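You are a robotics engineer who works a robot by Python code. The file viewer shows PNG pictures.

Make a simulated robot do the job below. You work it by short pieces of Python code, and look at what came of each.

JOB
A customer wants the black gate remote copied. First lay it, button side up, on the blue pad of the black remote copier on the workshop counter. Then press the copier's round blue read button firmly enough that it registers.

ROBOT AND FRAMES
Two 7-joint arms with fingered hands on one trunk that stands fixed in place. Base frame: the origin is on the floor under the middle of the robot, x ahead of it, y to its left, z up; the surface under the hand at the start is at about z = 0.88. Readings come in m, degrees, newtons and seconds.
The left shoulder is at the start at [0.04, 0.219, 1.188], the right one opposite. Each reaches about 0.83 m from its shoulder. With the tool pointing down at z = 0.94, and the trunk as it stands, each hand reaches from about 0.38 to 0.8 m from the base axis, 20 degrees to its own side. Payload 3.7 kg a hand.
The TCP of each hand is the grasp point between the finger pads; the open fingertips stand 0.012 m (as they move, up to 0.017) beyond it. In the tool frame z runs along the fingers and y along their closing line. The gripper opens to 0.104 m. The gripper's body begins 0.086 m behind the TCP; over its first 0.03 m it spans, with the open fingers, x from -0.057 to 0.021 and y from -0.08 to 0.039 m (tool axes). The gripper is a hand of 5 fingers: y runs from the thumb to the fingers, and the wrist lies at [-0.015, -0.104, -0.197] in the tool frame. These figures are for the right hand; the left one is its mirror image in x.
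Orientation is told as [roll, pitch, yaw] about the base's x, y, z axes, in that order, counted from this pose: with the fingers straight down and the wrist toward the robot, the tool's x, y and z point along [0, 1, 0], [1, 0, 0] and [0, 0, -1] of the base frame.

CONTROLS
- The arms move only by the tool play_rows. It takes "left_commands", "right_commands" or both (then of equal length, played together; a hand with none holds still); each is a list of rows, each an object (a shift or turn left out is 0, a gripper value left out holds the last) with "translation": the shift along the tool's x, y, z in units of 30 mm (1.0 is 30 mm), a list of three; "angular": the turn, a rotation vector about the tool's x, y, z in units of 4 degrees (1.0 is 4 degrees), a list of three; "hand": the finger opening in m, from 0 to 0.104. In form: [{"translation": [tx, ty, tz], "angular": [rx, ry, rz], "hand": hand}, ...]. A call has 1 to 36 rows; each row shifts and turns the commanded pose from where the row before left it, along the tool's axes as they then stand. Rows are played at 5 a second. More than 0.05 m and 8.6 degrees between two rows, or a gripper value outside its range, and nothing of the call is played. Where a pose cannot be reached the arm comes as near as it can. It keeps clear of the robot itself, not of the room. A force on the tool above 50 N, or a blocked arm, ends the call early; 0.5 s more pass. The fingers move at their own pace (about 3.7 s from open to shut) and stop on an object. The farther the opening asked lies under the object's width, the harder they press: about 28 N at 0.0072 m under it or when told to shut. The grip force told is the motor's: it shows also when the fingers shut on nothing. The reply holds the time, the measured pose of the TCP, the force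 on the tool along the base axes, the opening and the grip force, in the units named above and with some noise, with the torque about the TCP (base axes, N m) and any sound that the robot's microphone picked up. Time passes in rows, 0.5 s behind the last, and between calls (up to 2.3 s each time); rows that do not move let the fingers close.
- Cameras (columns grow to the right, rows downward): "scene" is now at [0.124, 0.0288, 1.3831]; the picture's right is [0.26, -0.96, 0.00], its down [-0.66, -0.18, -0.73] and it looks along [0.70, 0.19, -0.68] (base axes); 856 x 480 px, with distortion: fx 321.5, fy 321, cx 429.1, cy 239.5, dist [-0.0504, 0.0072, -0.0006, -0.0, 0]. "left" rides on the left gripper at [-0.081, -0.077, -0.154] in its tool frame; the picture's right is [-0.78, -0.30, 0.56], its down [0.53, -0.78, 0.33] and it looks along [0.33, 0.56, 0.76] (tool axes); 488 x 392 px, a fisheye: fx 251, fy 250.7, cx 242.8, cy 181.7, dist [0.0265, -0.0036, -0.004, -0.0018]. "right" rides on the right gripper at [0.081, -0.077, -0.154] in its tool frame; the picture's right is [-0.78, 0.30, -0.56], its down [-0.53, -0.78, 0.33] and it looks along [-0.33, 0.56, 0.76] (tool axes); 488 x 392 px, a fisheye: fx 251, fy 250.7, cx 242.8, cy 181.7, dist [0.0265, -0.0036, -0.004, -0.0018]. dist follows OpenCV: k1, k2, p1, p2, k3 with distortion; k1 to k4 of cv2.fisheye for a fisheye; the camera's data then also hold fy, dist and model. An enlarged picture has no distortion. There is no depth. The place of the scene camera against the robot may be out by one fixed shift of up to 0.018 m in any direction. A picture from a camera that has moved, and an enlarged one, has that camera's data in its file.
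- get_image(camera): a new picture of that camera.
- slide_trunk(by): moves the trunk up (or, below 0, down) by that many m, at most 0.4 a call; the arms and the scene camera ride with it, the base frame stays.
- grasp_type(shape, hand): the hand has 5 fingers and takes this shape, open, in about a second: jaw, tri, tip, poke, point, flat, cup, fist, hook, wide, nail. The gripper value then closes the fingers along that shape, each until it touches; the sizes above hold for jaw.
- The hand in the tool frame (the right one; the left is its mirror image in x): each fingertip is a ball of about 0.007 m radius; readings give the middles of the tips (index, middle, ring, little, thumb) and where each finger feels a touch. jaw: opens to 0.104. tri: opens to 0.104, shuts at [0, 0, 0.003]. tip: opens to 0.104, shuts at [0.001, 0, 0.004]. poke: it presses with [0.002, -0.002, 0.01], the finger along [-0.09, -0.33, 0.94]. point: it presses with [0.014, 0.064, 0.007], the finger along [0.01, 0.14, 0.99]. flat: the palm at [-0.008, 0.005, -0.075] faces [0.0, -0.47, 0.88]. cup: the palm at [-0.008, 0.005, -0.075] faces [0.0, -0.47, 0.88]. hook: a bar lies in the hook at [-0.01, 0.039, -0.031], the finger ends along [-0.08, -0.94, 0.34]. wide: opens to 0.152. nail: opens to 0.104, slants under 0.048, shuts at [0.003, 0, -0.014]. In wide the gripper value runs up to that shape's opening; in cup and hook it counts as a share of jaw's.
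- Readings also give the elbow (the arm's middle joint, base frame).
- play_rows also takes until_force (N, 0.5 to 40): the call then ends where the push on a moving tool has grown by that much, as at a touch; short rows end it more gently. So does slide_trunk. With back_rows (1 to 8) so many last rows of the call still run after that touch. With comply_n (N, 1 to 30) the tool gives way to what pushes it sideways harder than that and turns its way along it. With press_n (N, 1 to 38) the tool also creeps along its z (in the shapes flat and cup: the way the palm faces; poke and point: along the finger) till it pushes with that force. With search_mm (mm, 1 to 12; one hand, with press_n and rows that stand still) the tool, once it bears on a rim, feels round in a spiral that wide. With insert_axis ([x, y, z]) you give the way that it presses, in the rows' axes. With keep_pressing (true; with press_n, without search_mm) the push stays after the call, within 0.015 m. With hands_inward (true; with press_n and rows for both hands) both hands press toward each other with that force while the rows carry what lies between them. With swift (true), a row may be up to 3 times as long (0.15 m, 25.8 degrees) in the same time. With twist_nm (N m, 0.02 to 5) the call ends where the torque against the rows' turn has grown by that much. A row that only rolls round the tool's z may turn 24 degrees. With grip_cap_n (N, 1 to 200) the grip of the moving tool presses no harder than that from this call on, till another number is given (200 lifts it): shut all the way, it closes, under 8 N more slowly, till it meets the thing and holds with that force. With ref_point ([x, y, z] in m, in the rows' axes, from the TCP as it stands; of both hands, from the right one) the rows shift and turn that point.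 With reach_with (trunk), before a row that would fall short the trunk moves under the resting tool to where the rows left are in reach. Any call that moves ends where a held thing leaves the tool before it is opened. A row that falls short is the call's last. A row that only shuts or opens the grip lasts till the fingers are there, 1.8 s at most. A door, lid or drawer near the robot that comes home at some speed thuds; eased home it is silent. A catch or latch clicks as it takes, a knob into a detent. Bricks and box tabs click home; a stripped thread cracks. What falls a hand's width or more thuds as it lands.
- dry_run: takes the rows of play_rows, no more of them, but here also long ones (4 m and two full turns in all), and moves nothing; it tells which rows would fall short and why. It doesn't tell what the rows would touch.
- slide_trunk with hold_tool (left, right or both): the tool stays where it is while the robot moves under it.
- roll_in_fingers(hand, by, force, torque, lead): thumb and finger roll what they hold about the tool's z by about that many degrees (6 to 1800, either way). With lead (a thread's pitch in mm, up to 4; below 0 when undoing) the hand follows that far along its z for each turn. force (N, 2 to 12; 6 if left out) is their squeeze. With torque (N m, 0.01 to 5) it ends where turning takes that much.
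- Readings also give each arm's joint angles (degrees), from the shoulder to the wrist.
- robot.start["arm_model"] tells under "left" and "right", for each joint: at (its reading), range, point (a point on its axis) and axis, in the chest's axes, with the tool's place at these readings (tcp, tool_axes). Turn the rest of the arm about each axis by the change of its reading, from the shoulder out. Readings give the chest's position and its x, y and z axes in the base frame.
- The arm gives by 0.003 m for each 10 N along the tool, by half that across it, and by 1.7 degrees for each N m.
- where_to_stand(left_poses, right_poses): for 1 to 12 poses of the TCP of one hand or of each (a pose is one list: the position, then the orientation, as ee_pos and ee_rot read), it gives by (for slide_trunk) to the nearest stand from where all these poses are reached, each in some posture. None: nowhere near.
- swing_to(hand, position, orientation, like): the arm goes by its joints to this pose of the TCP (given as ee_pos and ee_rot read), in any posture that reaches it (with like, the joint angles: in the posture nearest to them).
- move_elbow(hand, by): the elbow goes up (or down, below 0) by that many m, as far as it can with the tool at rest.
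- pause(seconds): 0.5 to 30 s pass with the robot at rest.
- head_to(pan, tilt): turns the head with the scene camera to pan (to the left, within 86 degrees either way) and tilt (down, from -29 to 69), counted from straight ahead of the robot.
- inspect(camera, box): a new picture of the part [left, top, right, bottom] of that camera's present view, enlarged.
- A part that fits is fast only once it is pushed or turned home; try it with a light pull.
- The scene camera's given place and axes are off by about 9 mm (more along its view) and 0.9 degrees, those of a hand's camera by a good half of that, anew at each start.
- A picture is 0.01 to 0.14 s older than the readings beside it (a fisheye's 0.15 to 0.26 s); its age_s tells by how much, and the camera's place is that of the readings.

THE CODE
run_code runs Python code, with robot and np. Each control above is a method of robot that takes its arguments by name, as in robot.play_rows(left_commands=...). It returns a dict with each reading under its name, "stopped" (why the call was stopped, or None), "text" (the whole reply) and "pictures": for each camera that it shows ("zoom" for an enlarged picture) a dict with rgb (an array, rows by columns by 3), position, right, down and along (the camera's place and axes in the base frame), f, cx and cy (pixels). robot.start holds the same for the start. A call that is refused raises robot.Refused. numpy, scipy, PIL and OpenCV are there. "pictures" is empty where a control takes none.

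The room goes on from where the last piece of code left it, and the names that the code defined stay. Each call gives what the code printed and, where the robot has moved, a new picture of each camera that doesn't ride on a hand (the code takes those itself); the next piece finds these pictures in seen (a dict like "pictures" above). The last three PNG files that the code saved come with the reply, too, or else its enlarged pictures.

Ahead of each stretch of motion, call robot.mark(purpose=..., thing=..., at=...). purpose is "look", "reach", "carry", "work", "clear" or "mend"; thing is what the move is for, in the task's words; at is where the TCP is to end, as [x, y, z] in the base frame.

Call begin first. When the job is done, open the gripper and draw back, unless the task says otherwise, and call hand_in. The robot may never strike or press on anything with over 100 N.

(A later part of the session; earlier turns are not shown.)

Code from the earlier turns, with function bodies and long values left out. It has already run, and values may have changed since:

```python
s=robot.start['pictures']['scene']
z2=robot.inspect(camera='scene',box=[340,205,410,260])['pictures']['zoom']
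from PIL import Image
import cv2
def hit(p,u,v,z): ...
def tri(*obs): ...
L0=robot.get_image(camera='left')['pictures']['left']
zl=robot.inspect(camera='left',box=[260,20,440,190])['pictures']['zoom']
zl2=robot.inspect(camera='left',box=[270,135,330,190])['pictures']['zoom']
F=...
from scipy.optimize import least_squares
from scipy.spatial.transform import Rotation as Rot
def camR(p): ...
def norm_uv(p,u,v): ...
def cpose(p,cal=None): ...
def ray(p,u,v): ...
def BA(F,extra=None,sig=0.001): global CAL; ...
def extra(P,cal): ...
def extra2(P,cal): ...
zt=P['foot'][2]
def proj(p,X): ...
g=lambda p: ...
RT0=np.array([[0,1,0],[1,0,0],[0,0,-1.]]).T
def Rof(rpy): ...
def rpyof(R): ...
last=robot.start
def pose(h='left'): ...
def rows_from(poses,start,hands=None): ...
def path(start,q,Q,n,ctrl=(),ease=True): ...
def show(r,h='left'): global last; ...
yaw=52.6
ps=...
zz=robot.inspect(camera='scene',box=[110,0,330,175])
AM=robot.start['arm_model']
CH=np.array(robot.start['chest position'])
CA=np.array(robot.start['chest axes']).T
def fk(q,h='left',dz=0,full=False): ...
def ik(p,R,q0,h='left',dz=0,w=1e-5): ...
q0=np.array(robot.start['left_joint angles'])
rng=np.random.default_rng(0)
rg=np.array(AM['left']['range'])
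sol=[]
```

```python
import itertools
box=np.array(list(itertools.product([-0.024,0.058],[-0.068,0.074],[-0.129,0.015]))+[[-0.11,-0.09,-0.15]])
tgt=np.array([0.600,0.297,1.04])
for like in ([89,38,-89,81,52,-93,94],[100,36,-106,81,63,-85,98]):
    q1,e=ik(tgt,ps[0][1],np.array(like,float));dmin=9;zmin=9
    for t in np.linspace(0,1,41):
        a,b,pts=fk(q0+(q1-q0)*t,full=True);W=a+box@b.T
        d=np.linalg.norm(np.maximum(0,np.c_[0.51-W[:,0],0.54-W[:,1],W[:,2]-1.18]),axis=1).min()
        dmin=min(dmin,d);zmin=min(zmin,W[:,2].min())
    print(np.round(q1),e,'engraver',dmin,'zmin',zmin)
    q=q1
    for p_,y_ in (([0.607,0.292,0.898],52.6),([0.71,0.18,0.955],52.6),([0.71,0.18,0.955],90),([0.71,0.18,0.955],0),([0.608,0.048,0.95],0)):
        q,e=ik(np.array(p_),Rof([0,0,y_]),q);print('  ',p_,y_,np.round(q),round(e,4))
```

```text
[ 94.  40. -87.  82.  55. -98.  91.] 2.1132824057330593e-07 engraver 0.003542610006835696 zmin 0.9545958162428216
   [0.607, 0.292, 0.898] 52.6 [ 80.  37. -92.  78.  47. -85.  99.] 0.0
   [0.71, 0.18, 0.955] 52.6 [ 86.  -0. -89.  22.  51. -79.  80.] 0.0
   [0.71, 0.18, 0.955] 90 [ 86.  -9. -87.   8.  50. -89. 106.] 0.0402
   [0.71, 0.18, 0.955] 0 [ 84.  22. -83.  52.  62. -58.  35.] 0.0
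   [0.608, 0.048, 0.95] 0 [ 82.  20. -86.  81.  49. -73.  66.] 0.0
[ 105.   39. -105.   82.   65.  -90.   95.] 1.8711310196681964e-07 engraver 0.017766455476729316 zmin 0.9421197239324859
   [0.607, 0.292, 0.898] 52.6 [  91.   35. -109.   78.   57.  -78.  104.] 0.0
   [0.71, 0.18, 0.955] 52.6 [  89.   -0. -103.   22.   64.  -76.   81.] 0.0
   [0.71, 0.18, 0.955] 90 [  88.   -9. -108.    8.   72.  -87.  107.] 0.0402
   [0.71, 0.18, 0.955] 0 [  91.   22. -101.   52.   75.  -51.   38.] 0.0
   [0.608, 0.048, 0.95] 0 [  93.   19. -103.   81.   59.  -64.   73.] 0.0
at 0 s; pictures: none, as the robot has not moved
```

```python
ze=robot.inspect(camera='scene',box=[90,60,350,245])['pictures']['zoom'];ze['cam']='scene'
zz=zz['pictures']['zoom'] if 'pictures' in zz else zz; zz['cam']='scene'
for z in (1.0,1.05,1.1,1.15,1.2): print(z,hit(zz,412,283,z),hit(zz,697,227,z))
hp=np.array([[-0.006,0.066,0.011],[0.011,0.067,0.012],[0.033,0.068,0.007],[0.05,0.065,-0.012],[0.058,0.05,-0.04],[0.058,0.039,-0.086],[0.058,0.02,-0.129],[0.058,-0.05,-0.129],[0,-0.068,0.01],[-0.024,0.039,-0.086],[0.065,-0.104,-0.197],[0.05,-0.06,-0.22]])
for tg,like in (([0.600,0.297,1.04],[100,36,-106,81,63,-85,98]),([0.600,0.297,1.04],[113,32,-129,81,76,-73,103]),([0.600,0.29,1.02],[107,35,-118,81,70,-79,101])):
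    q1,e=ik(np.array(tg),ps[0][1],np.array(like,float));print(np.round(q1))
    for t in np.linspace(0.2,0.9,8):
        a,b,pts=fk(q0+(q1-q0)*t,full=True);W=a+hp@b.T
        d=np.linalg.norm(np.maximum(0,np.c_[0.525-W[:,0],0.555-W[:,1],W[:,2]-1.16]),axis=1)
        print('  ',round(t,2),round(d.min(),3),W[d.argmin()],'low',W[W[:,2].argmin()])
```

```text
1.0 [0.9857 1.0308 1.    ] [1.3005 0.7932 1.    ]
1.05 [0.8714 0.8962 1.05  ] [1.1443 0.6903 1.05  ]
1.1 [0.7571 0.7617 1.1   ] [0.988  0.5874 1.1   ]
1.15 [0.6427 0.6272 1.15  ] [0.8318 0.4845 1.15  ]
1.2 [0.5284 0.4927 1.2   ] [0.6755 0.3817 1.2   ]
[ 105.   39. -105.   82.   65.  -90.   95.]
   0.2 0.128 [0.4306 0.4756 1.1946] low [0.4417 0.4562 1.182 ]
   0.3 0.104 [0.4347 0.5029 1.1371] low [0.4479 0.4835 1.127 ]
   0.4 0.093 [0.4489 0.5015 1.0779] low [0.4631 0.4821 1.069 ]
   0.5 0.09 [0.4452 0.5132 1.0932] low [0.4848 0.4592 1.0182]
   0.6 0.086 [0.4645 0.4939 1.1024] low [0.5093 0.4253 0.9811]
   0.7 0.107 [0.4976 0.4519 1.0894] low [0.5342 0.3923 0.9608]
   0.8 0.144 [0.5266 0.4106 1.0964] low [0.5597 0.3698 0.9598]
   0.9 0.176 [0.5579 0.3793 1.0769] low [0.6028 0.3471 0.9792]
[ 118.   33. -128.   82.   79.  -77.   99.]
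   0.2 0.13 [0.4325 0.4659 1.1779] low [0.4435 0.4454 1.167 ]
   0.3 0.113 [0.4416 0.4782 1.1137] low [0.4545 0.4574 1.1059]
   0.4 0.107 [0.4329 0.5    1.1125] low [0.4742 0.4372 1.0457]
   0.5 0.103 [0.4495 0.4856 1.1017] low [0.4973 0.3964 0.996 ]
   0.6 0.123 [0.4826 0.4392 1.072 ] low [0.5188 0.3511 0.9608]
   0.7 0.156 [0.4792 0.4067 1.1795] low [0.5384 0.3177 0.9412]
   0.8 0.193 [0.5346 0.3615 1.0746] low [0.5596 0.3083 0.9406]
   0.9 0.207 [0.5604 0.3484 1.0621] low [0.6014 0.3111 0.9645]
[ 110.   36. -117.   83.   71.  -82.  100.]
   0.2 0.127 [0.4318 0.471  1.1826] low [0.443  0.4511 1.1709]
   0.3 0.108 [0.4383 0.4904 1.1197] low [0.4515 0.4703 1.1108]
   0.4 0.099 [0.4783 0.4678 1.1617] low [0.4686 0.4588 1.0496]
   0.5 0.098 [0.4399 0.5054 1.1093] low [0.4906 0.4259 0.9973]
   0.6 0.105 [0.4729 0.4636 1.0762] low [0.5131 0.3851 0.9594]
   0.7 0.138 [0.5032 0.4187 1.0635] low [0.5348 0.3506 0.9378]
   0.8 0.175 [0.5291 0.3804 1.0709] low [0.5577 0.3334 0.9353]
   0.9 0.198 [0.5575 0.3572 1.0524] low [0.6004 0.3227 0.9546]
at 0 s; pictures: 020_zoom.png
```

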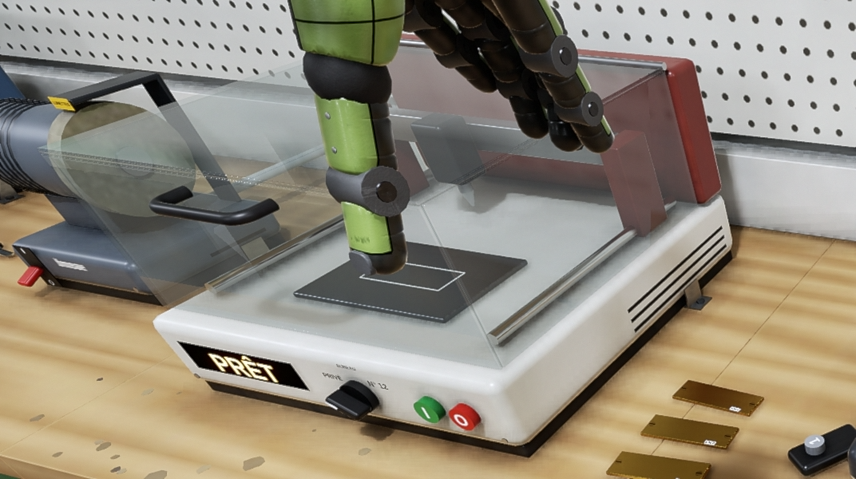

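```python
tgt=np.array([0.604,0.297,1.005])
q1,e=ik(tgt,ps[0][1],np.array([87,38,-84,81,49,-95,92.]));dmin=9;zmin=9
for t in np.linspace(0,1,41):
    a,b=fk(q0+(q1-q0)*t);W=a+hp@b.T
    dmin=min(dmin,np.linalg.norm(np.maximum(0,np.c_[0.525-W[:,0],0.555-W[:,1],W[:,2]-1.18]),axis=1).min());zmin=min(zmin,W[:,2].min())
print(np.round(q1),dmin,zmin)
assert dmin>0.05 and zmin>0.925
robot.mark(purpose='reach',thing='black gate remote',at=[0.607,0.292,0.899])
show(robot.grasp_type(shape='tri',hand='left'))
show(robot.swing_to(hand='left',position=list(map(float,tgt)),orientation=[0,0,yaw],like=list(map(float,q1))))
L1=robot.get_image(camera='left')['pictures']['left'];L1['cam']='left'
Image.fromarray(L1['rgb']).resize((976,784),Image.LANCZOS).save('L1.png')
```

```text
[ 88.  39. -84.  81.  50. -96.  91.] 0.06363318200331507 0.945446229392021
stopped: None
t: 0.9
left_ee_pos: [0.3759, 0.2855, 1.2415]
left_ee_rot: [-0.2, 0.1, 0.0]
left_wrist_force: [-0.4, 0.8, 0.3]
left_torque: [0.04, -0.01, -0.01]
left_opening: 0.102
left_grasp_force: 0.1
left_shape: tri
left_fingertips: [[-0.009, 0.0577, 0.0031], [0.0087, 0.0585, 0.0037], [0.0241, -0.0069, -0.0521], [0.0367, -0.0083, -0.0559], [0.0, -0.0582, 0.0024]]
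left_joint angles: [3.8, 124.1, 31.4, 117.6, 112.8, -71.9, 42.5]
left_elbow: [0.0462, 0.4749, 1.372]
chest position: [0.0022, 0.0013, 1.188]
stopped: None
t: 5.3
left_ee_pos: [0.6036, 0.2957, 1.0038]
left_ee_rot: [0.0, 0.3, 52.4]
left_wrist_force: [0.0, 0.7, 0.2]
left_torque: [0.03, 0.0, -0.03]
left_opening: 0.102
left_grasp_force: 0.0
left_shape: tri
left_fingertips: [[-0.009, 0.0577, 0.0031], [0.0087, 0.0585, 0.0037], [0.0251, -0.007, -0.0548], [0.0376, -0.0074, -0.0609], [0.0002, -0.0602, 0.0023]]
left_joint angles: [85.8, 39.4, -80.2, 82.5, 48.6, -98.2, 90.0]
left_elbow: [0.2977, 0.4042, 1.1726]
chest position: [0.004, 0.0006, 1.1869]
at 5 s; pictures: scene, L1.png
```

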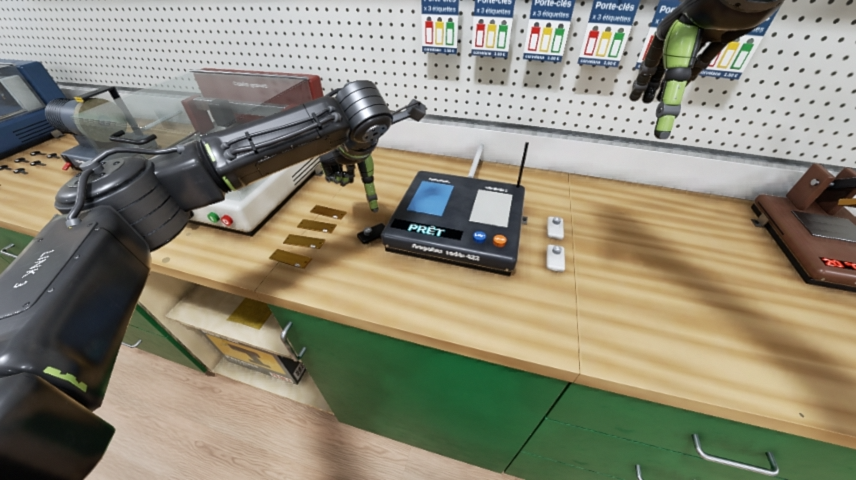

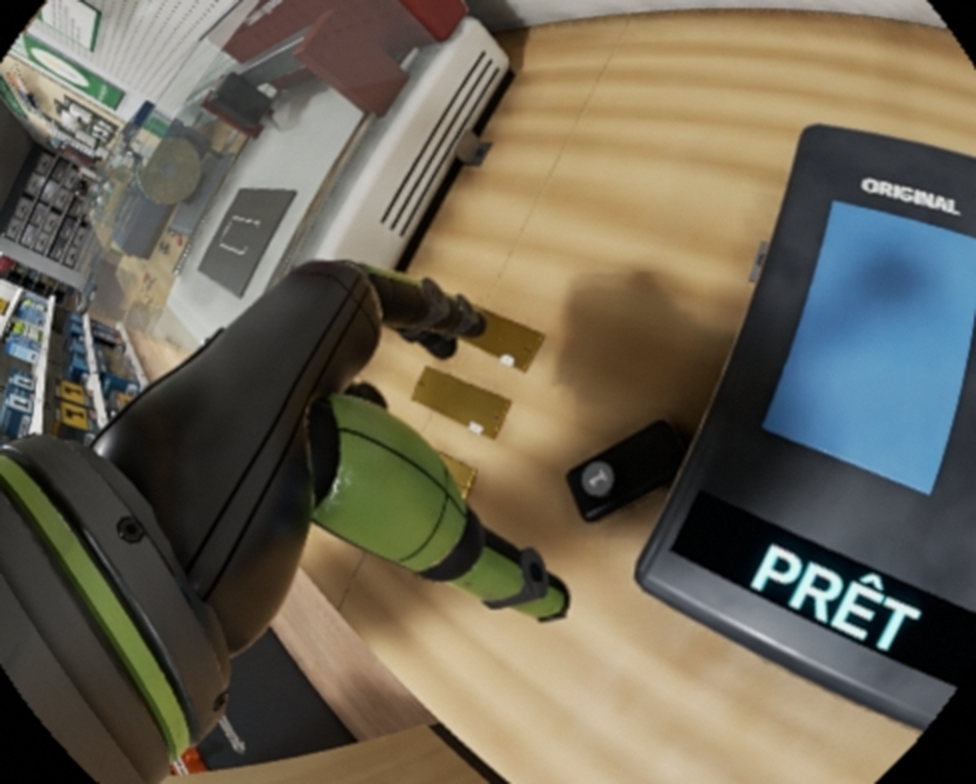

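```python
def zoom(cam,box):
    p=robot.inspect(camera=cam,box=box)['pictures']['zoom'];p['cam']=cam;return p
def sv(p,name,k=2,gam=0.65,pts=None,polys=None):
    a=(255*(p['rgb']/255.)**gam).astype(np.uint8);a=cv2.resize(a,None,fx=k,fy=k,interpolation=cv2.INTER_CUBIC)
    if pts is not None:
        for u,v in proj(p,np.array(pts)):
            if abs(u)<5000 and abs(v)<5000: cv2.circle(a,(int(round(u*k)),int(round(v*k))),3,(255,0,0),-1)
    for pl in polys or []:
        cv2.polylines(a,[np.round(proj(p,np.array(pl))*k).astype(np.int32)],True,(255,0,0),1,cv2.LINE_AA)
    Image.fromarray(a).save(name)
a1=zoom('left',[260,190,380,310]);a2=zoom('left',[330,85,488,290]);a3=zoom('scene',[300,140,440,260])
sv(a1,'a.png');sv(a2,'b.png');sv(a3,'c.png',k=1.5)
```

```text
at 5 s; pictures: a.png, b.png, c.png
```

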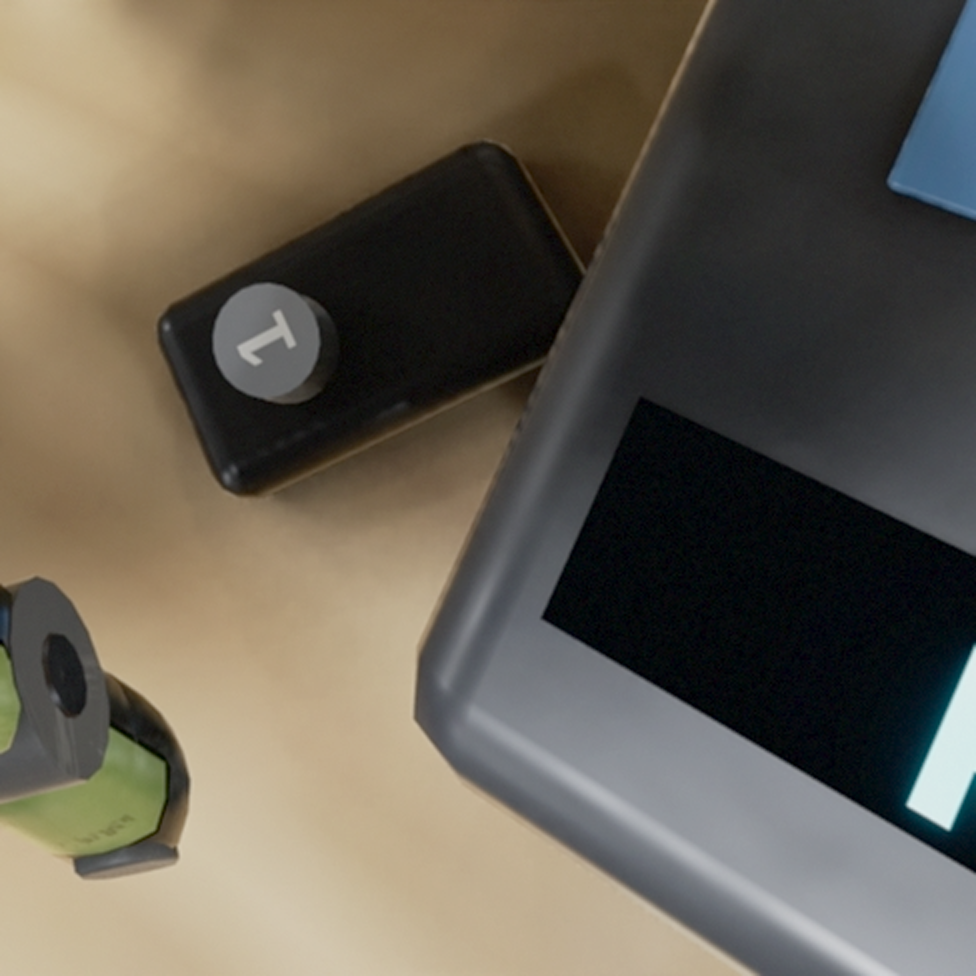

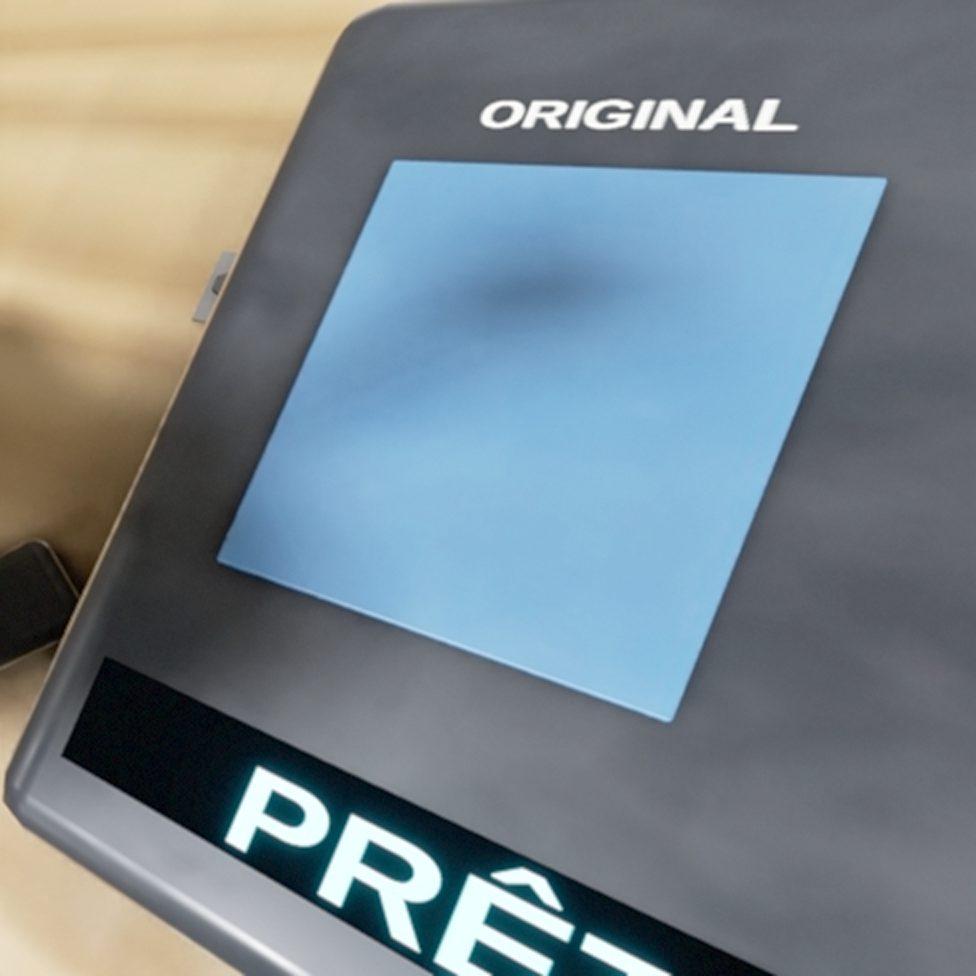

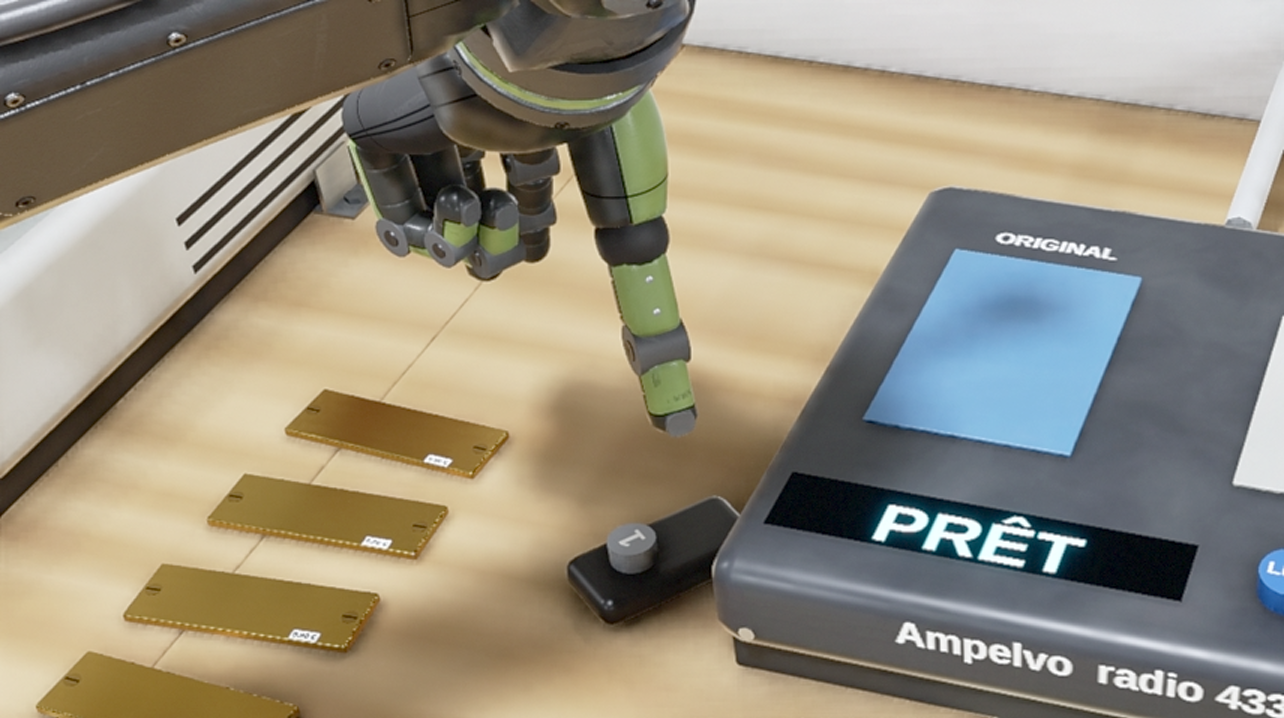

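```python
def add(k,p,u,v,sc): F.setdefault(k,[]).append((p,u/sc,v/sc))
add('btn',a1,266.5,341,2);add('dispFL2',a1,542,617,2);add('dispBL2',a1,640,397,2);add('padFL',a1,888,183,2)
add('padFL',a2,218,558,2);add('padFR',a2,671,720,2);add('padBR',a2,887,178,2);add('padBL',a2,393,160,2)
add('btn',a3,632,540,1.5);add('dispFL2',a3,764,523,1.5);add('dispBL2',a3,793,472,1.5);add('dispFR',a3,1182,601,1.5)
add('padFL',a3,864,419,1.5);add('padFR',a3,1070,454,1.5);add('padBR',a3,1141,277,1.5);add('padBL',a3,956,250,1.5);add('foot',a3,737,663,1.5);add('screw',a3,746,634,1.5)
add('pl1',a3,509,431,1.5);add('pl1',L1,545,336,2);add('pl1',z2,189,63,1)
add('pl2',a3,448,506,1.5);add('pl2',L1,512,402,2);add('pl2',z2,101,171,1)
add('pl3',a3,473,475,1.5);add('pl3',L1,526,372,2);add('pl3',z2,136,125,1)
add('pl4',a3,415,555,1.5);add('pl4',L1,494,439,2);add('pl4',z2,52,242,1)
P,SD=BA(F,extra)
for k in P: print(k,P[k],SD[k],np.round(tri(*F[k])[1],4))
```

```text
cost 34.595727207621024 201 {'scene': array([ 0.0072,  0.0035,  0.0052,  0.004 , -0.0028,  0.0002]), 'left': array([-0.0032,  0.0017, -0.0061, -0.0072, -0.0077,  0.0018]), 'right': array([-0.0024,  0.0002,  0.0017, -0.0063,  0.0039, -0.0007])}
padFL [0.6565 0.2188 0.9437] [0.0013 0.0013 0.0029] [0.0005 0.0002 0.0004 0.0002 0.0003 0.0001]
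padFR [0.6559 0.1399 0.9439] [0.0014 0.0015 0.0029] [0.0003 0.0006 0.0003 0.0001 0.0001]
padBR [0.7743 0.1389 0.944 ] [0.0017 0.0016 0.0029] [0.0005 0.001  0.0004 0.0001 0.0002]
padBL [0.7754 0.2179 0.9439] [0.0016 0.0014 0.0029] [0.0007 0.0012 0.0003 0.0005 0.0005]
wFL [0.6555 0.0796 0.9438] [0.0015 0.0016 0.0029] [0.0002 0.0002 0.0002]
wFR [0.6555 0.0002 0.9438] [0.0017 0.0019 0.0029] [0.0003 0.0003 0.0002]
wBR [ 0.7737 -0.0002  0.9439] [0.002  0.002  0.0029] [0.0001 0.0013 0.0013]
wBL [0.7739 0.0788 0.9439] [0.0018 0.0018 0.0029] [0.0004 0.0008 0.0005]
lire [0.6059 0.0505 0.9513] [0.0015 0.0017 0.003 ] [0.0004 0.0004 0.0006]
copie [0.6046 0.011  0.9513] [0.0016 0.0018 0.003 ] [0.0006 0.0004 0.0006]
ant [ 0.8128 -0.0102  1.058 ] [0.0024 0.002  0.003 ] [0.0004 0.0004 0.0001]
w1 [ 0.7514 -0.1083  0.9127] [0.0023 0.0023 0.0031] [0.0005 0.001  0.0006]
w2 [ 0.6522 -0.1078  0.9127] [0.002  0.0023 0.0031] [0.0006 0.0008 0.0005]
dispFL [0.592  0.2342 0.9424] [0.0012 0.0012 0.0028] [0.0008 0.0008 0.0005]
dispFR [0.5918 0.0854 0.9424] [0.0014 0.0016 0.0028] [0.0008 0.0004 0.0002 0.0004]
btn [0.6045 0.2941 0.911 ] [0.001  0.0011 0.0029] [0.0003 0.0001 0.0001 0.0003]
dispFL2 [0.592  0.2344 0.9425] [0.0011 0.0012 0.0028] [0.0002 0.0003 0.0001 0.0002]
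dispBL2 [0.6213 0.2343 0.9425] [0.0012 0.0012 0.0028] [0.0001 0.0003 0.0001 0.0002]
screw [0.5661 0.2339 0.9131] [0.0016 0.0013 0.0033] [0.0001 0.0001 0.0001]
foot [0.5744 0.2431 0.8878] [0.0017 0.0013 0.0034] [0.0003 0.0002 0.0004]
pl1 [0.6737 0.3815 0.8911] [0.0011 0.0012 0.0032] [0.0004 0.0001 0.0003]
pl2 [0.6237 0.383  0.8911] [0.001  0.0011 0.0031] [0.0004 0.0004 0.    ]
pl3 [0.6462 0.3845 0.8891] [0.001  0.0011 0.0031] [0.0001 0.0001 0.0001]
pl4 [0.5959 0.3839 0.8896] [0.0009 0.001  0.0031] [0.0001 0.0004 0.0003]
at 5 s; pictures: none, as the robot has not moved
```

```python
zt=P['foot'][2]-0.0005
def rbox(c,ang,L,W,H,r,z0):
    u=np.array([np.cos(ang),np.sin(ang),0]);v=np.array([-np.sin(ang),np.cos(ang),0])
    return np.array([np.r_[c,z0+H/2]+a*(L/2-r)*u+b*(W/2-r)*v+np.array([0,0,d*(H/2-r)]) for a in(-1,1) for b in(-1,1) for d in(-1,1)])
# silhouette lines (picture, p1, p2, scale)
SL=[(a1,(175,302),(465,146),2),(a1,(160,345),(217,478),2),(a1,(265,492),(540,364),2),(a1,(515,157),(583,268),2),
    (zl2,(290,695),(361,358),2),(zl2,(390,333),(535,332),2),(zl2,(572,380),(505,712),2),(zl2,(325,741),(465,746),2),
    (z2,(250+115/3,120+372/3),(250+690/3,120+116/3),1),(z2,(250+90/3,120+505/3),(250+235/3,120+670/3),1),(z2,(250+310/3,120+668/3),(250+700/3,120+482/3),1),(z2,(250+755/3,120+128/3),(250+825/3,120+200/3),1)]
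def fitbox(SL,x0,z0,fix=None,r=0.005):
    def res(x):
        C=rbox(x[:2],x[2],x[3],x[4],x[5],r,x[6]);o_=[]
        for p,a,b,k in SL:
            o,d1=ray(p,a[0]/k,a[1]/k);_,d2=ray(p,b[0]/k,b[1]/k);n=np.cross(d1,d2);n/=np.linalg.norm(n)
            if n@(C.mean(0)-o)>0:n=-n
            o_+=list(np.sort((C-o)@n)[-2:]+r)
        o_+=[(x[6]-z0)*0.5]
        if fix is not None:o_+=list((x[3:6]-fix)*3)
        return o_
    S=least_squares(res,x0,x_scale=[.01,.01,.3,.01,.01,.01,.01]);print('res mm',np.round(S.fun*1000,1));return S.x
B=fitbox(SL,[0.614,0.287,np.radians(-37.4),0.068,0.035,0.015,zt],zt);print(B,np.degrees(B[2]))
for z in (0.932,0.938): print('edge',z,hit(a1,712/2,0,z),hit(a1,419/2,653/2,z),hit(zl2,187,0,z),hit(zl2,325,237,z),'front',hit(a1,460/2,778/2,z),hit(a1,750/2,974/2,z))
def tips(h='left'):
    p,R=pose(h);return p+np.array(last[h+'_fingertips'])@R.T
def circ(p,c,r):
    o,_=cpose(p);d=(c-o)/np.linalg.norm(c-o);u=np.cross(d,[0,0,1.]);u/=np.linalg.norm(u);v=np.cross(d,u)
    return [c+r*(np.cos(t)*u+np.sin(t)*v) for t in np.linspace(0,2*np.pi,24)]
a4=zoom('left',[170,130,320,320])
T=tips();print(T)
sv(a4,'a.png',polys=[circ(a4,t,0.007) for t in T]);sv(a3,'c.png',k=1.5,polys=[circ(a3,t,0.007) for t in T])
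```

```text
res mm [-0.2  0.2  0.1  0.3 -0.2  0.5 -0.1  0.2  0.   0.3 -0.4 -0.1 -0.3 -0.2
 -0.6 -0.1 -0.2 -0.2  0.   0.2 -0.1  0.3  0.   0.3 -0.2]
[ 0.6141  0.2873 -0.6608  0.0688  0.0348  0.0133  0.8869] -37.86288958768039
edge 0.932 [0.6742 0.248  0.932 ] [0.5786 0.2484 0.932 ] [0.6802 0.2476 0.932 ] [0.5784 0.2494 0.932 ] front [0.5679 0.2379 0.932 ] [0.5676 0.2025 0.932 ]
edge 0.938 [0.6728 0.2464 0.938 ] [0.5796 0.2468 0.938 ] [0.6753 0.2471 0.938 ] [0.5748 0.2489 0.938 ] front [0.5692 0.2365 0.938 ] [0.5689 0.202  0.938 ]
[[0.6459 0.3359 1.0004]
 [0.6324 0.3473 0.9998]
 [0.5796 0.3057 1.0586]
 [0.5695 0.313  1.0647]
 [0.5667 0.2481 1.0018]]
at 5 s; pictures: a.png, c.png
```

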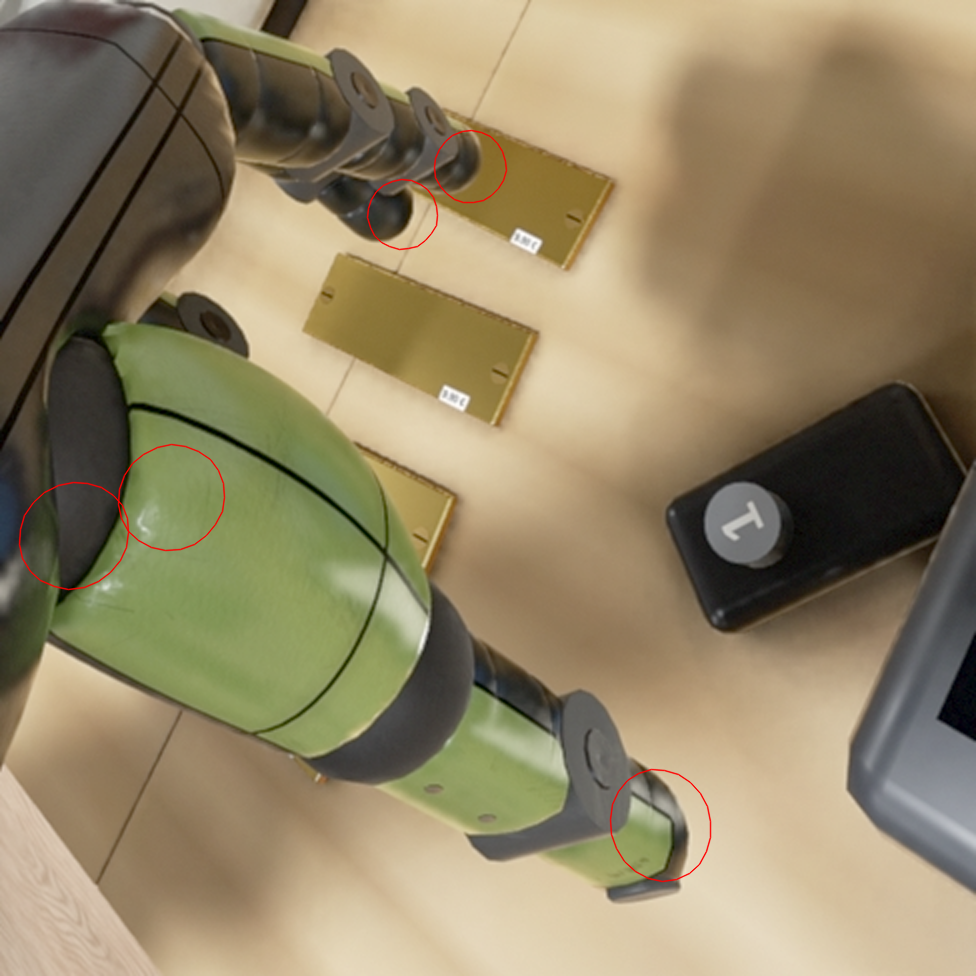

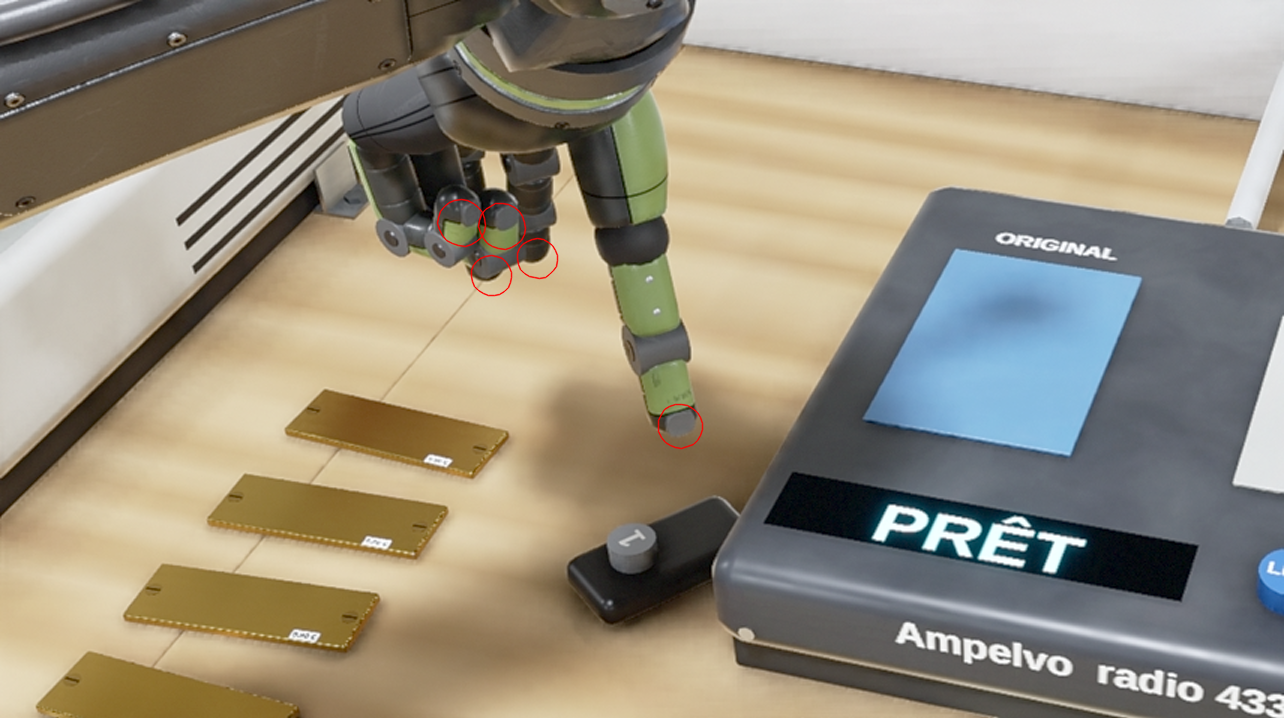

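```python
KN=[(a4,448/2,160/2,T[0]),(a4,379/2,208/2,T[1]),(a4,638/2,818/2,T[4]),(a3,535/1.5,245/1.5,T[0]),(a3,488/1.5,264/1.5,T[1]),(a3,499/1.5,208/1.5,T[2]),(a3,457/1.5,205/1.5,T[3]),(a3,674/1.5,414/1.5,T[4])]
def extra3(P,cal):
    r=extra(P,cal)
    for p,u,v,X in KN:
        o,R=cpose(p,cal);d=R@np.r_[norm_uv(p,u,v),1];d/=np.linalg.norm(d);w=X-o;r+=list((w-d*(d@w))/0.002)
    return r
P,SD=BA(F,extra3)
for k in ('padFL','padFR','padBR','padBL','lire','copie','btn','dispFL2','foot','pl1','pl4'): print(k,P[k],SD[k])
zt=P['foot'][2]
B=fitbox(SL,B,zt);print(B,np.degrees(B[2]))
z=P['dispFL2'][2]-0.01;print('edge',hit(a1,419/2,653/2,z),hit(zl2,325,237,z),'front',hit(a1,460/2,778/2,z))
ux=np.array([np.cos(B[2]),np.sin(B[2])]);yaw=90+np.degrees(B[2])
G=B[:2]-0.011*ux;print(G,yaw)
pp=path(pose(),np.r_[G,0.962],Rof([0,0,yaw]),9)
show(robot.play_rows(left_commands=rows_from(pp,pose(),0.047)))
b1=zoom('left',[170,130,340,310]);b2=zoom('scene',[320,160,420,260])
T=tips();print(T)
sv(b1,'a.png',polys=[circ(b1,t,0.007) for t in T]);sv(b2,'c.png',k=1.5,polys=[circ(b2,t,0.007) for t in T])
```

```text
cost 37.26955828956626 225 {'scene': array([ 0.008 ,  0.0072,  0.0072,  0.0041, -0.0027, -0.0005]), 'left': array([-0.0001,  0.0035, -0.0031, -0.0066, -0.0076,  0.0007]), 'right': array([-0.0034,  0.0015,  0.005 , -0.007 ,  0.0039, -0.0021])}
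padFL [0.6568 0.2181 0.9387] [0.0009 0.0009 0.0012]
padFR [0.6563 0.139  0.9388] [0.0011 0.001  0.0012]
padBR [0.775  0.1381 0.9389] [0.0013 0.0012 0.0012]
padBL [0.7761 0.2173 0.9388] [0.0012 0.0011 0.0013]
lire [0.6063 0.0494 0.9461] [0.0013 0.0012 0.0014]
copie [0.605  0.0098 0.9462] [0.0014 0.0013 0.0014]
btn [0.6047 0.2935 0.9058] [0.0007 0.0008 0.0012]
dispFL2 [0.5921 0.2337 0.9373] [0.0008 0.0008 0.0011]
foot [0.5745 0.2424 0.8826] [0.0016 0.001  0.0021]
pl1 [0.674  0.3813 0.8857] [0.0008 0.0011 0.0016]
pl4 [0.596  0.3836 0.8842] [0.0006 0.0009 0.0014]
res mm [-0.2  0.1  0.1  0.4 -0.1  0.6 -0.1  0.2  0.1  0.4 -0.4 -0.1 -0.3 -0.3
 -0.5 -0.  -0.2 -0.2 -0.1  0.1 -0.2  0.3  0.1  0.3 -0.4]
[ 0.6143  0.2867 -0.6605  0.069   0.0349  0.0132  0.8817] -37.84403537761104
edge [0.5788 0.2476 0.9273] [0.5782 0.2487 0.9273] front [0.5681 0.237  0.9273]
[0.6056 0.2935] 52.15596462238896
stopped: None
t: 7.4
left_ee_pos: [0.6067, 0.2955, 0.9641]
left_ee_rot: [0.1, -0.5, 52.4]
left_wrist_force: [-0.5, 0.2, 0.3]
left_torque: [0.02, -0.02, 0.0]
left_opening: 0.0471
left_grasp_force: 0.1
left_shape: tri
left_fingertips: [[-0.0083, 0.0314, 0.0038], [0.0091, 0.0305, 0.0031], [0.0251, -0.007, -0.0548], [0.0375, -0.008, -0.0619], [-0.0004, -0.0308, 0.0028]]
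left_joint angles: [81.6, 38.6, -81.3, 81.7, 45.4, -94.9, 92.3]
left_elbow: [0.2987, 0.4013, 1.1496]
left joints allow a turn about the tool's z of: [140.0, -70.0]
chest position: [0.0041, 0.0006, 1.1869]
[[0.6324 0.3153 0.9606]
 [0.6181 0.3252 0.9613]
 [0.5823 0.3048 1.0189]
 [0.5719 0.3115 1.026 ]
 [0.5882 0.2709 0.961 ]]
at 7 s; pictures: scene, a.png, c.png
```

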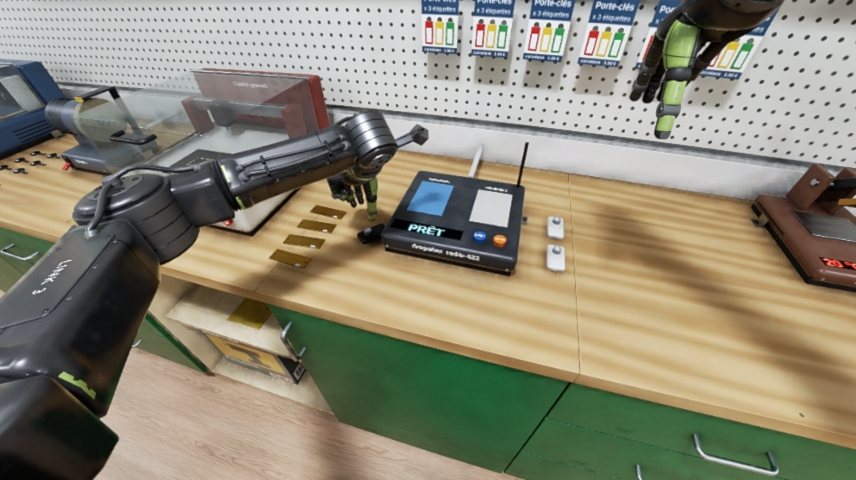

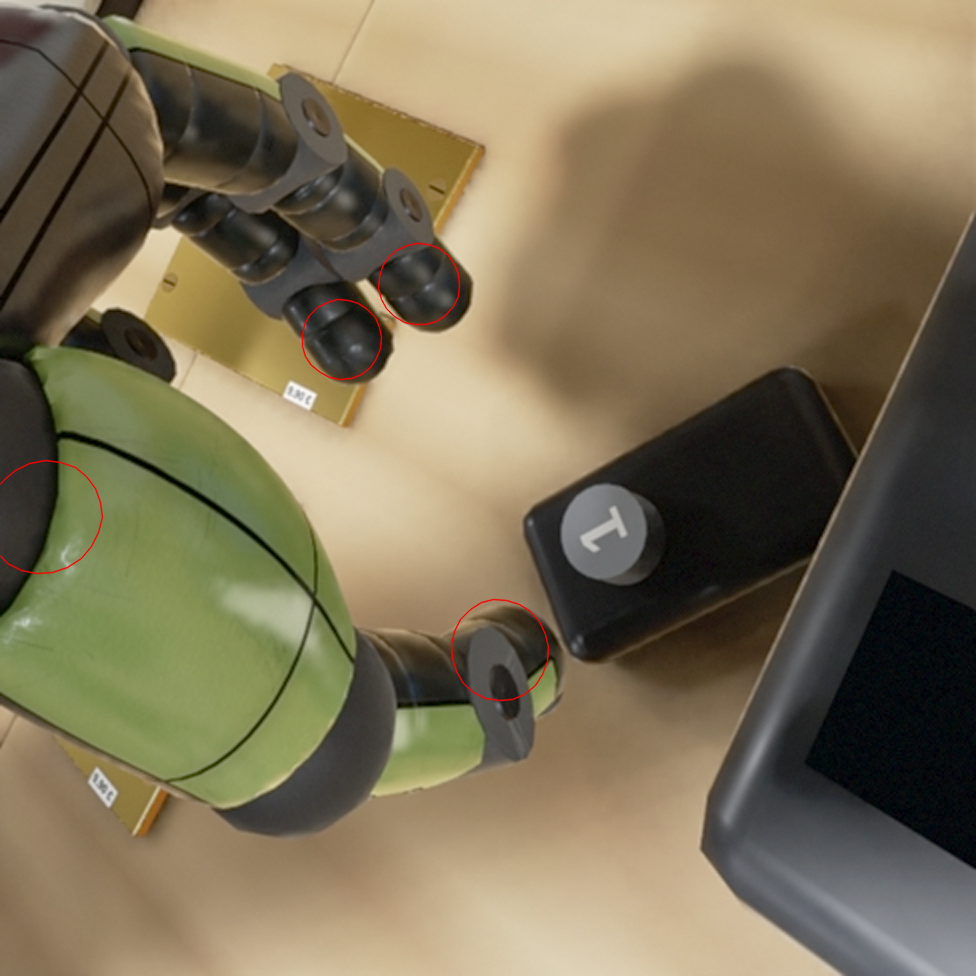

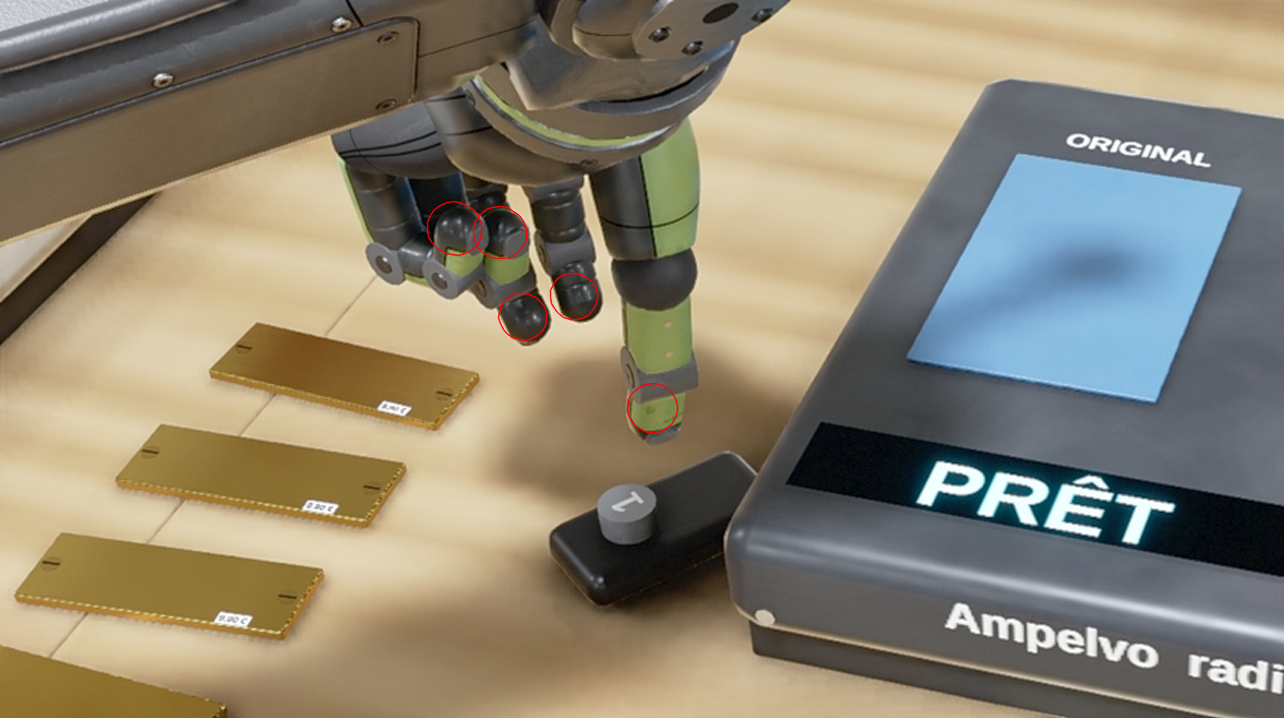

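```python
add('btn',b1,604,531,2);add('dispFL2',b1,805,762,2);add('dispBL2',b1,893,570,2);add('pl1',b1,484,148,2);add('pl4',b1,346,426,2)
add('btn',b2,627,501,1.5);add('dispFL2',b2,786,483,1.5);add('dispBL2',b2,820,422,1.5);add('foot',b2,753,653,1.5);add('padFL',b2,907,358,1.5);add('padFR',b2,1156,401,1.5);add('padBR',b2,1241,187,1.5);add('padBL',b2,1017,154,1.5)
KN+=[(b1,430/2,290/2,T[0]),(b1,350/2,341/2,T[1]),(b2,577/1.5,298/1.5,T[0]),(b2,525/1.5,320/1.5,T[1]),(b2,505/1.5,230/1.5,T[2]),(b2,459/1.5,227/1.5,T[3])]
P,SD=BA(F,extra3)
for k in ('padFL','padFR','padBR','padBL','lire','btn','dispFL2','foot','pl1','pl4'): print(k,P[k],np.round(tri(*F[k])[1],4))
zt=P['foot'][2];B=fitbox(SL,B,zt);print(B,np.degrees(B[2]))
p,R=pose()
for n,a,b,rad in (('mcp',(285,722),(655,272),42),('ipcorner',(527,758),(697,387),0),('ipcornerTop',(485,762),(696,360),0),('nail',(558,700),(682,428),0),('meta',(150,590),(645,195),55)):
    X,e=tri((b1,a[0]/2,a[1]/2),(b2,b[0]/1.5,b[1]/1.5));print(n,X,'rel',X-p,'tool',R.T@(X-p),np.round(e,4),'r',rad/1.5/b2['f']*np.linalg.norm(X-b2['position']))
for pic in (b1,): 
    Rt=camR(pic)@camR(L0).T@Rof(robot.start['left_ee_rot']);print('tcp from cam',pic['position']-Rt@np.array([-0.081,-0.077,-0.154]),rpyof(Rt))
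```

```text
cost 104.61213788373662 282 {'scene': array([ 0.0105,  0.0079,  0.0005,  0.0057, -0.0023, -0.0091]), 'left': array([-0.002 ,  0.0047, -0.0063, -0.0053, -0.0019, -0.0088]), 'right': array([ 0.0019,  0.0011,  0.0011, -0.0031,  0.0079, -0.0094])}
padFL [0.6568 0.2163 0.9402] [0.0006 0.0002 0.0003 0.0004 0.0002 0.0001 0.0001]
padFR [0.6568 0.1366 0.9404] [0.0003 0.0006 0.0007 0.0005 0.0001 0.0002]
padBR [0.7771 0.1362 0.9406] [0.0004 0.0013 0.0006 0.0004 0.0002 0.0002]
padBL [0.7776 0.2162 0.9403] [0.0007 0.001  0.0003 0.0006 0.0004 0.0005]
lire [0.6077 0.046  0.9477] [0.0004 0.0006 0.0007]
btn [0.605  0.2921 0.9054] [0.0003 0.0005 0.0007 0.0005 0.0009 0.0005]
dispFL2 [0.5922 0.2318 0.9378] [0.0002 0.0002 0.0007 0.0001 0.0006 0.0002]
foot [0.5741 0.2399 0.883 ] [0.0004 0.0002 0.0003 0.0003]
pl1 [0.6756 0.3819 0.8834] [0.0004 0.0013 0.0003 0.0013]
pl4 [0.5957 0.383  0.8824] [0.0001 0.0009 0.0002 0.0008]
res mm [-0.5 -0.2  0.1  0.3  0.   0.8 -0.   0.3  0.3  0.7 -0.5 -0.3 -0.5 -0.5
 -0.3  0.2 -0.2 -0.  -0.2 -0.  -0.3  0.3  0.1  0.3 -0.6]
[ 0.614   0.2848 -0.6526  0.0695  0.035   0.0135  0.8818] -37.39192951553971
mcp [0.5791 0.2576 1.0173] rel [-0.0276 -0.0379  0.0532] tool [-0.0012 -0.0464 -0.0536] [0. 0.] r 0.011478380792084983
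ipcorner [0.5807 0.2504 0.9785] rel [-0.026  -0.0451  0.0144] tool [-0.0069 -0.0515 -0.0148] [0.0002 0.0002] r 0.0
ipcornerTop [0.5801 0.2496 0.9887] rel [-0.0266 -0.0459  0.0246] tool [-0.0069 -0.0523 -0.0251] [0.0001 0.0001] r 0.0
nail [0.5848 0.2593 0.9587] rel [-0.0219 -0.0362 -0.0054] tool [-0.0047 -0.0421  0.005 ] [0.0002 0.0002] r 0.0
meta [0.5878 0.2628 1.0365] rel [-0.0189 -0.0327  0.0724] tool [-0.0048 -0.0368 -0.0727] [0.0014 0.0014] r 0.014968587549445274
tcp from cam [0.6078 0.2957 0.964 ] [ 0.1671 -0.5096 52.2914]
at 7 s; pictures: none, as the robot has not moved
```

```python
Rct=camR(L0).T@Rof(robot.start['left_ee_rot'])
def tcp_of(pic):
    Rt=camR(pic)@Rct;return pic['position']-Rt@np.array([-0.081,-0.077,-0.154]),Rt
for pic in (L0,zl,L1,a1,a2,a4,b1): a,b=tcp_of(pic);print(a,rpyof(b))
for i in range(3):
    r=robot.get_image(camera='left');a,b=tcp_of(r['pictures']['left']);print(a,rpyof(b),r.get('left_ee_pos'),r.get('t'))
print(r['text'])
print(s['position'],a3['position'],b2['position'],s['along'],a3['along'],b2['along'])
```

```text
[0.3773 0.2868 1.2413] [-0.1  0.1 -0. ]
[0.3773 0.2868 1.2413] [-0.1  0.1 -0. ]
[0.6038 0.2979 1.0052] [-0.0097  0.1354 52.3154]
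[0.6038 0.2979 1.0052] [-0.0097  0.1354 52.3154]
[0.6038 0.2979 1.0052] [-0.0097  0.1354 52.3154]
[0.6038 0.2979 1.0052] [-0.0097  0.1354 52.3154]
[0.6078 0.2957 0.964 ] [ 0.1671 -0.5096 52.2914]
[0.6078 0.2957 0.964 ] [ 0.1671 -0.5096 52.2914] None None
[0.6078 0.2957 0.964 ] [ 0.1671 -0.5096 52.2914] None None
[0.6078 0.2957 0.964 ] [ 0.1671 -0.5096 52.2914] None None
taken
[0.124  0.0288 1.3831] [0.126  0.0284 1.3822] [0.126  0.0283 1.3822] [ 0.7039  0.1922 -0.6838] [ 0.703   0.1924 -0.6847] [ 0.7029  0.1925 -0.6847]
at 7 s; pictures: none, as the robot has not moved
```

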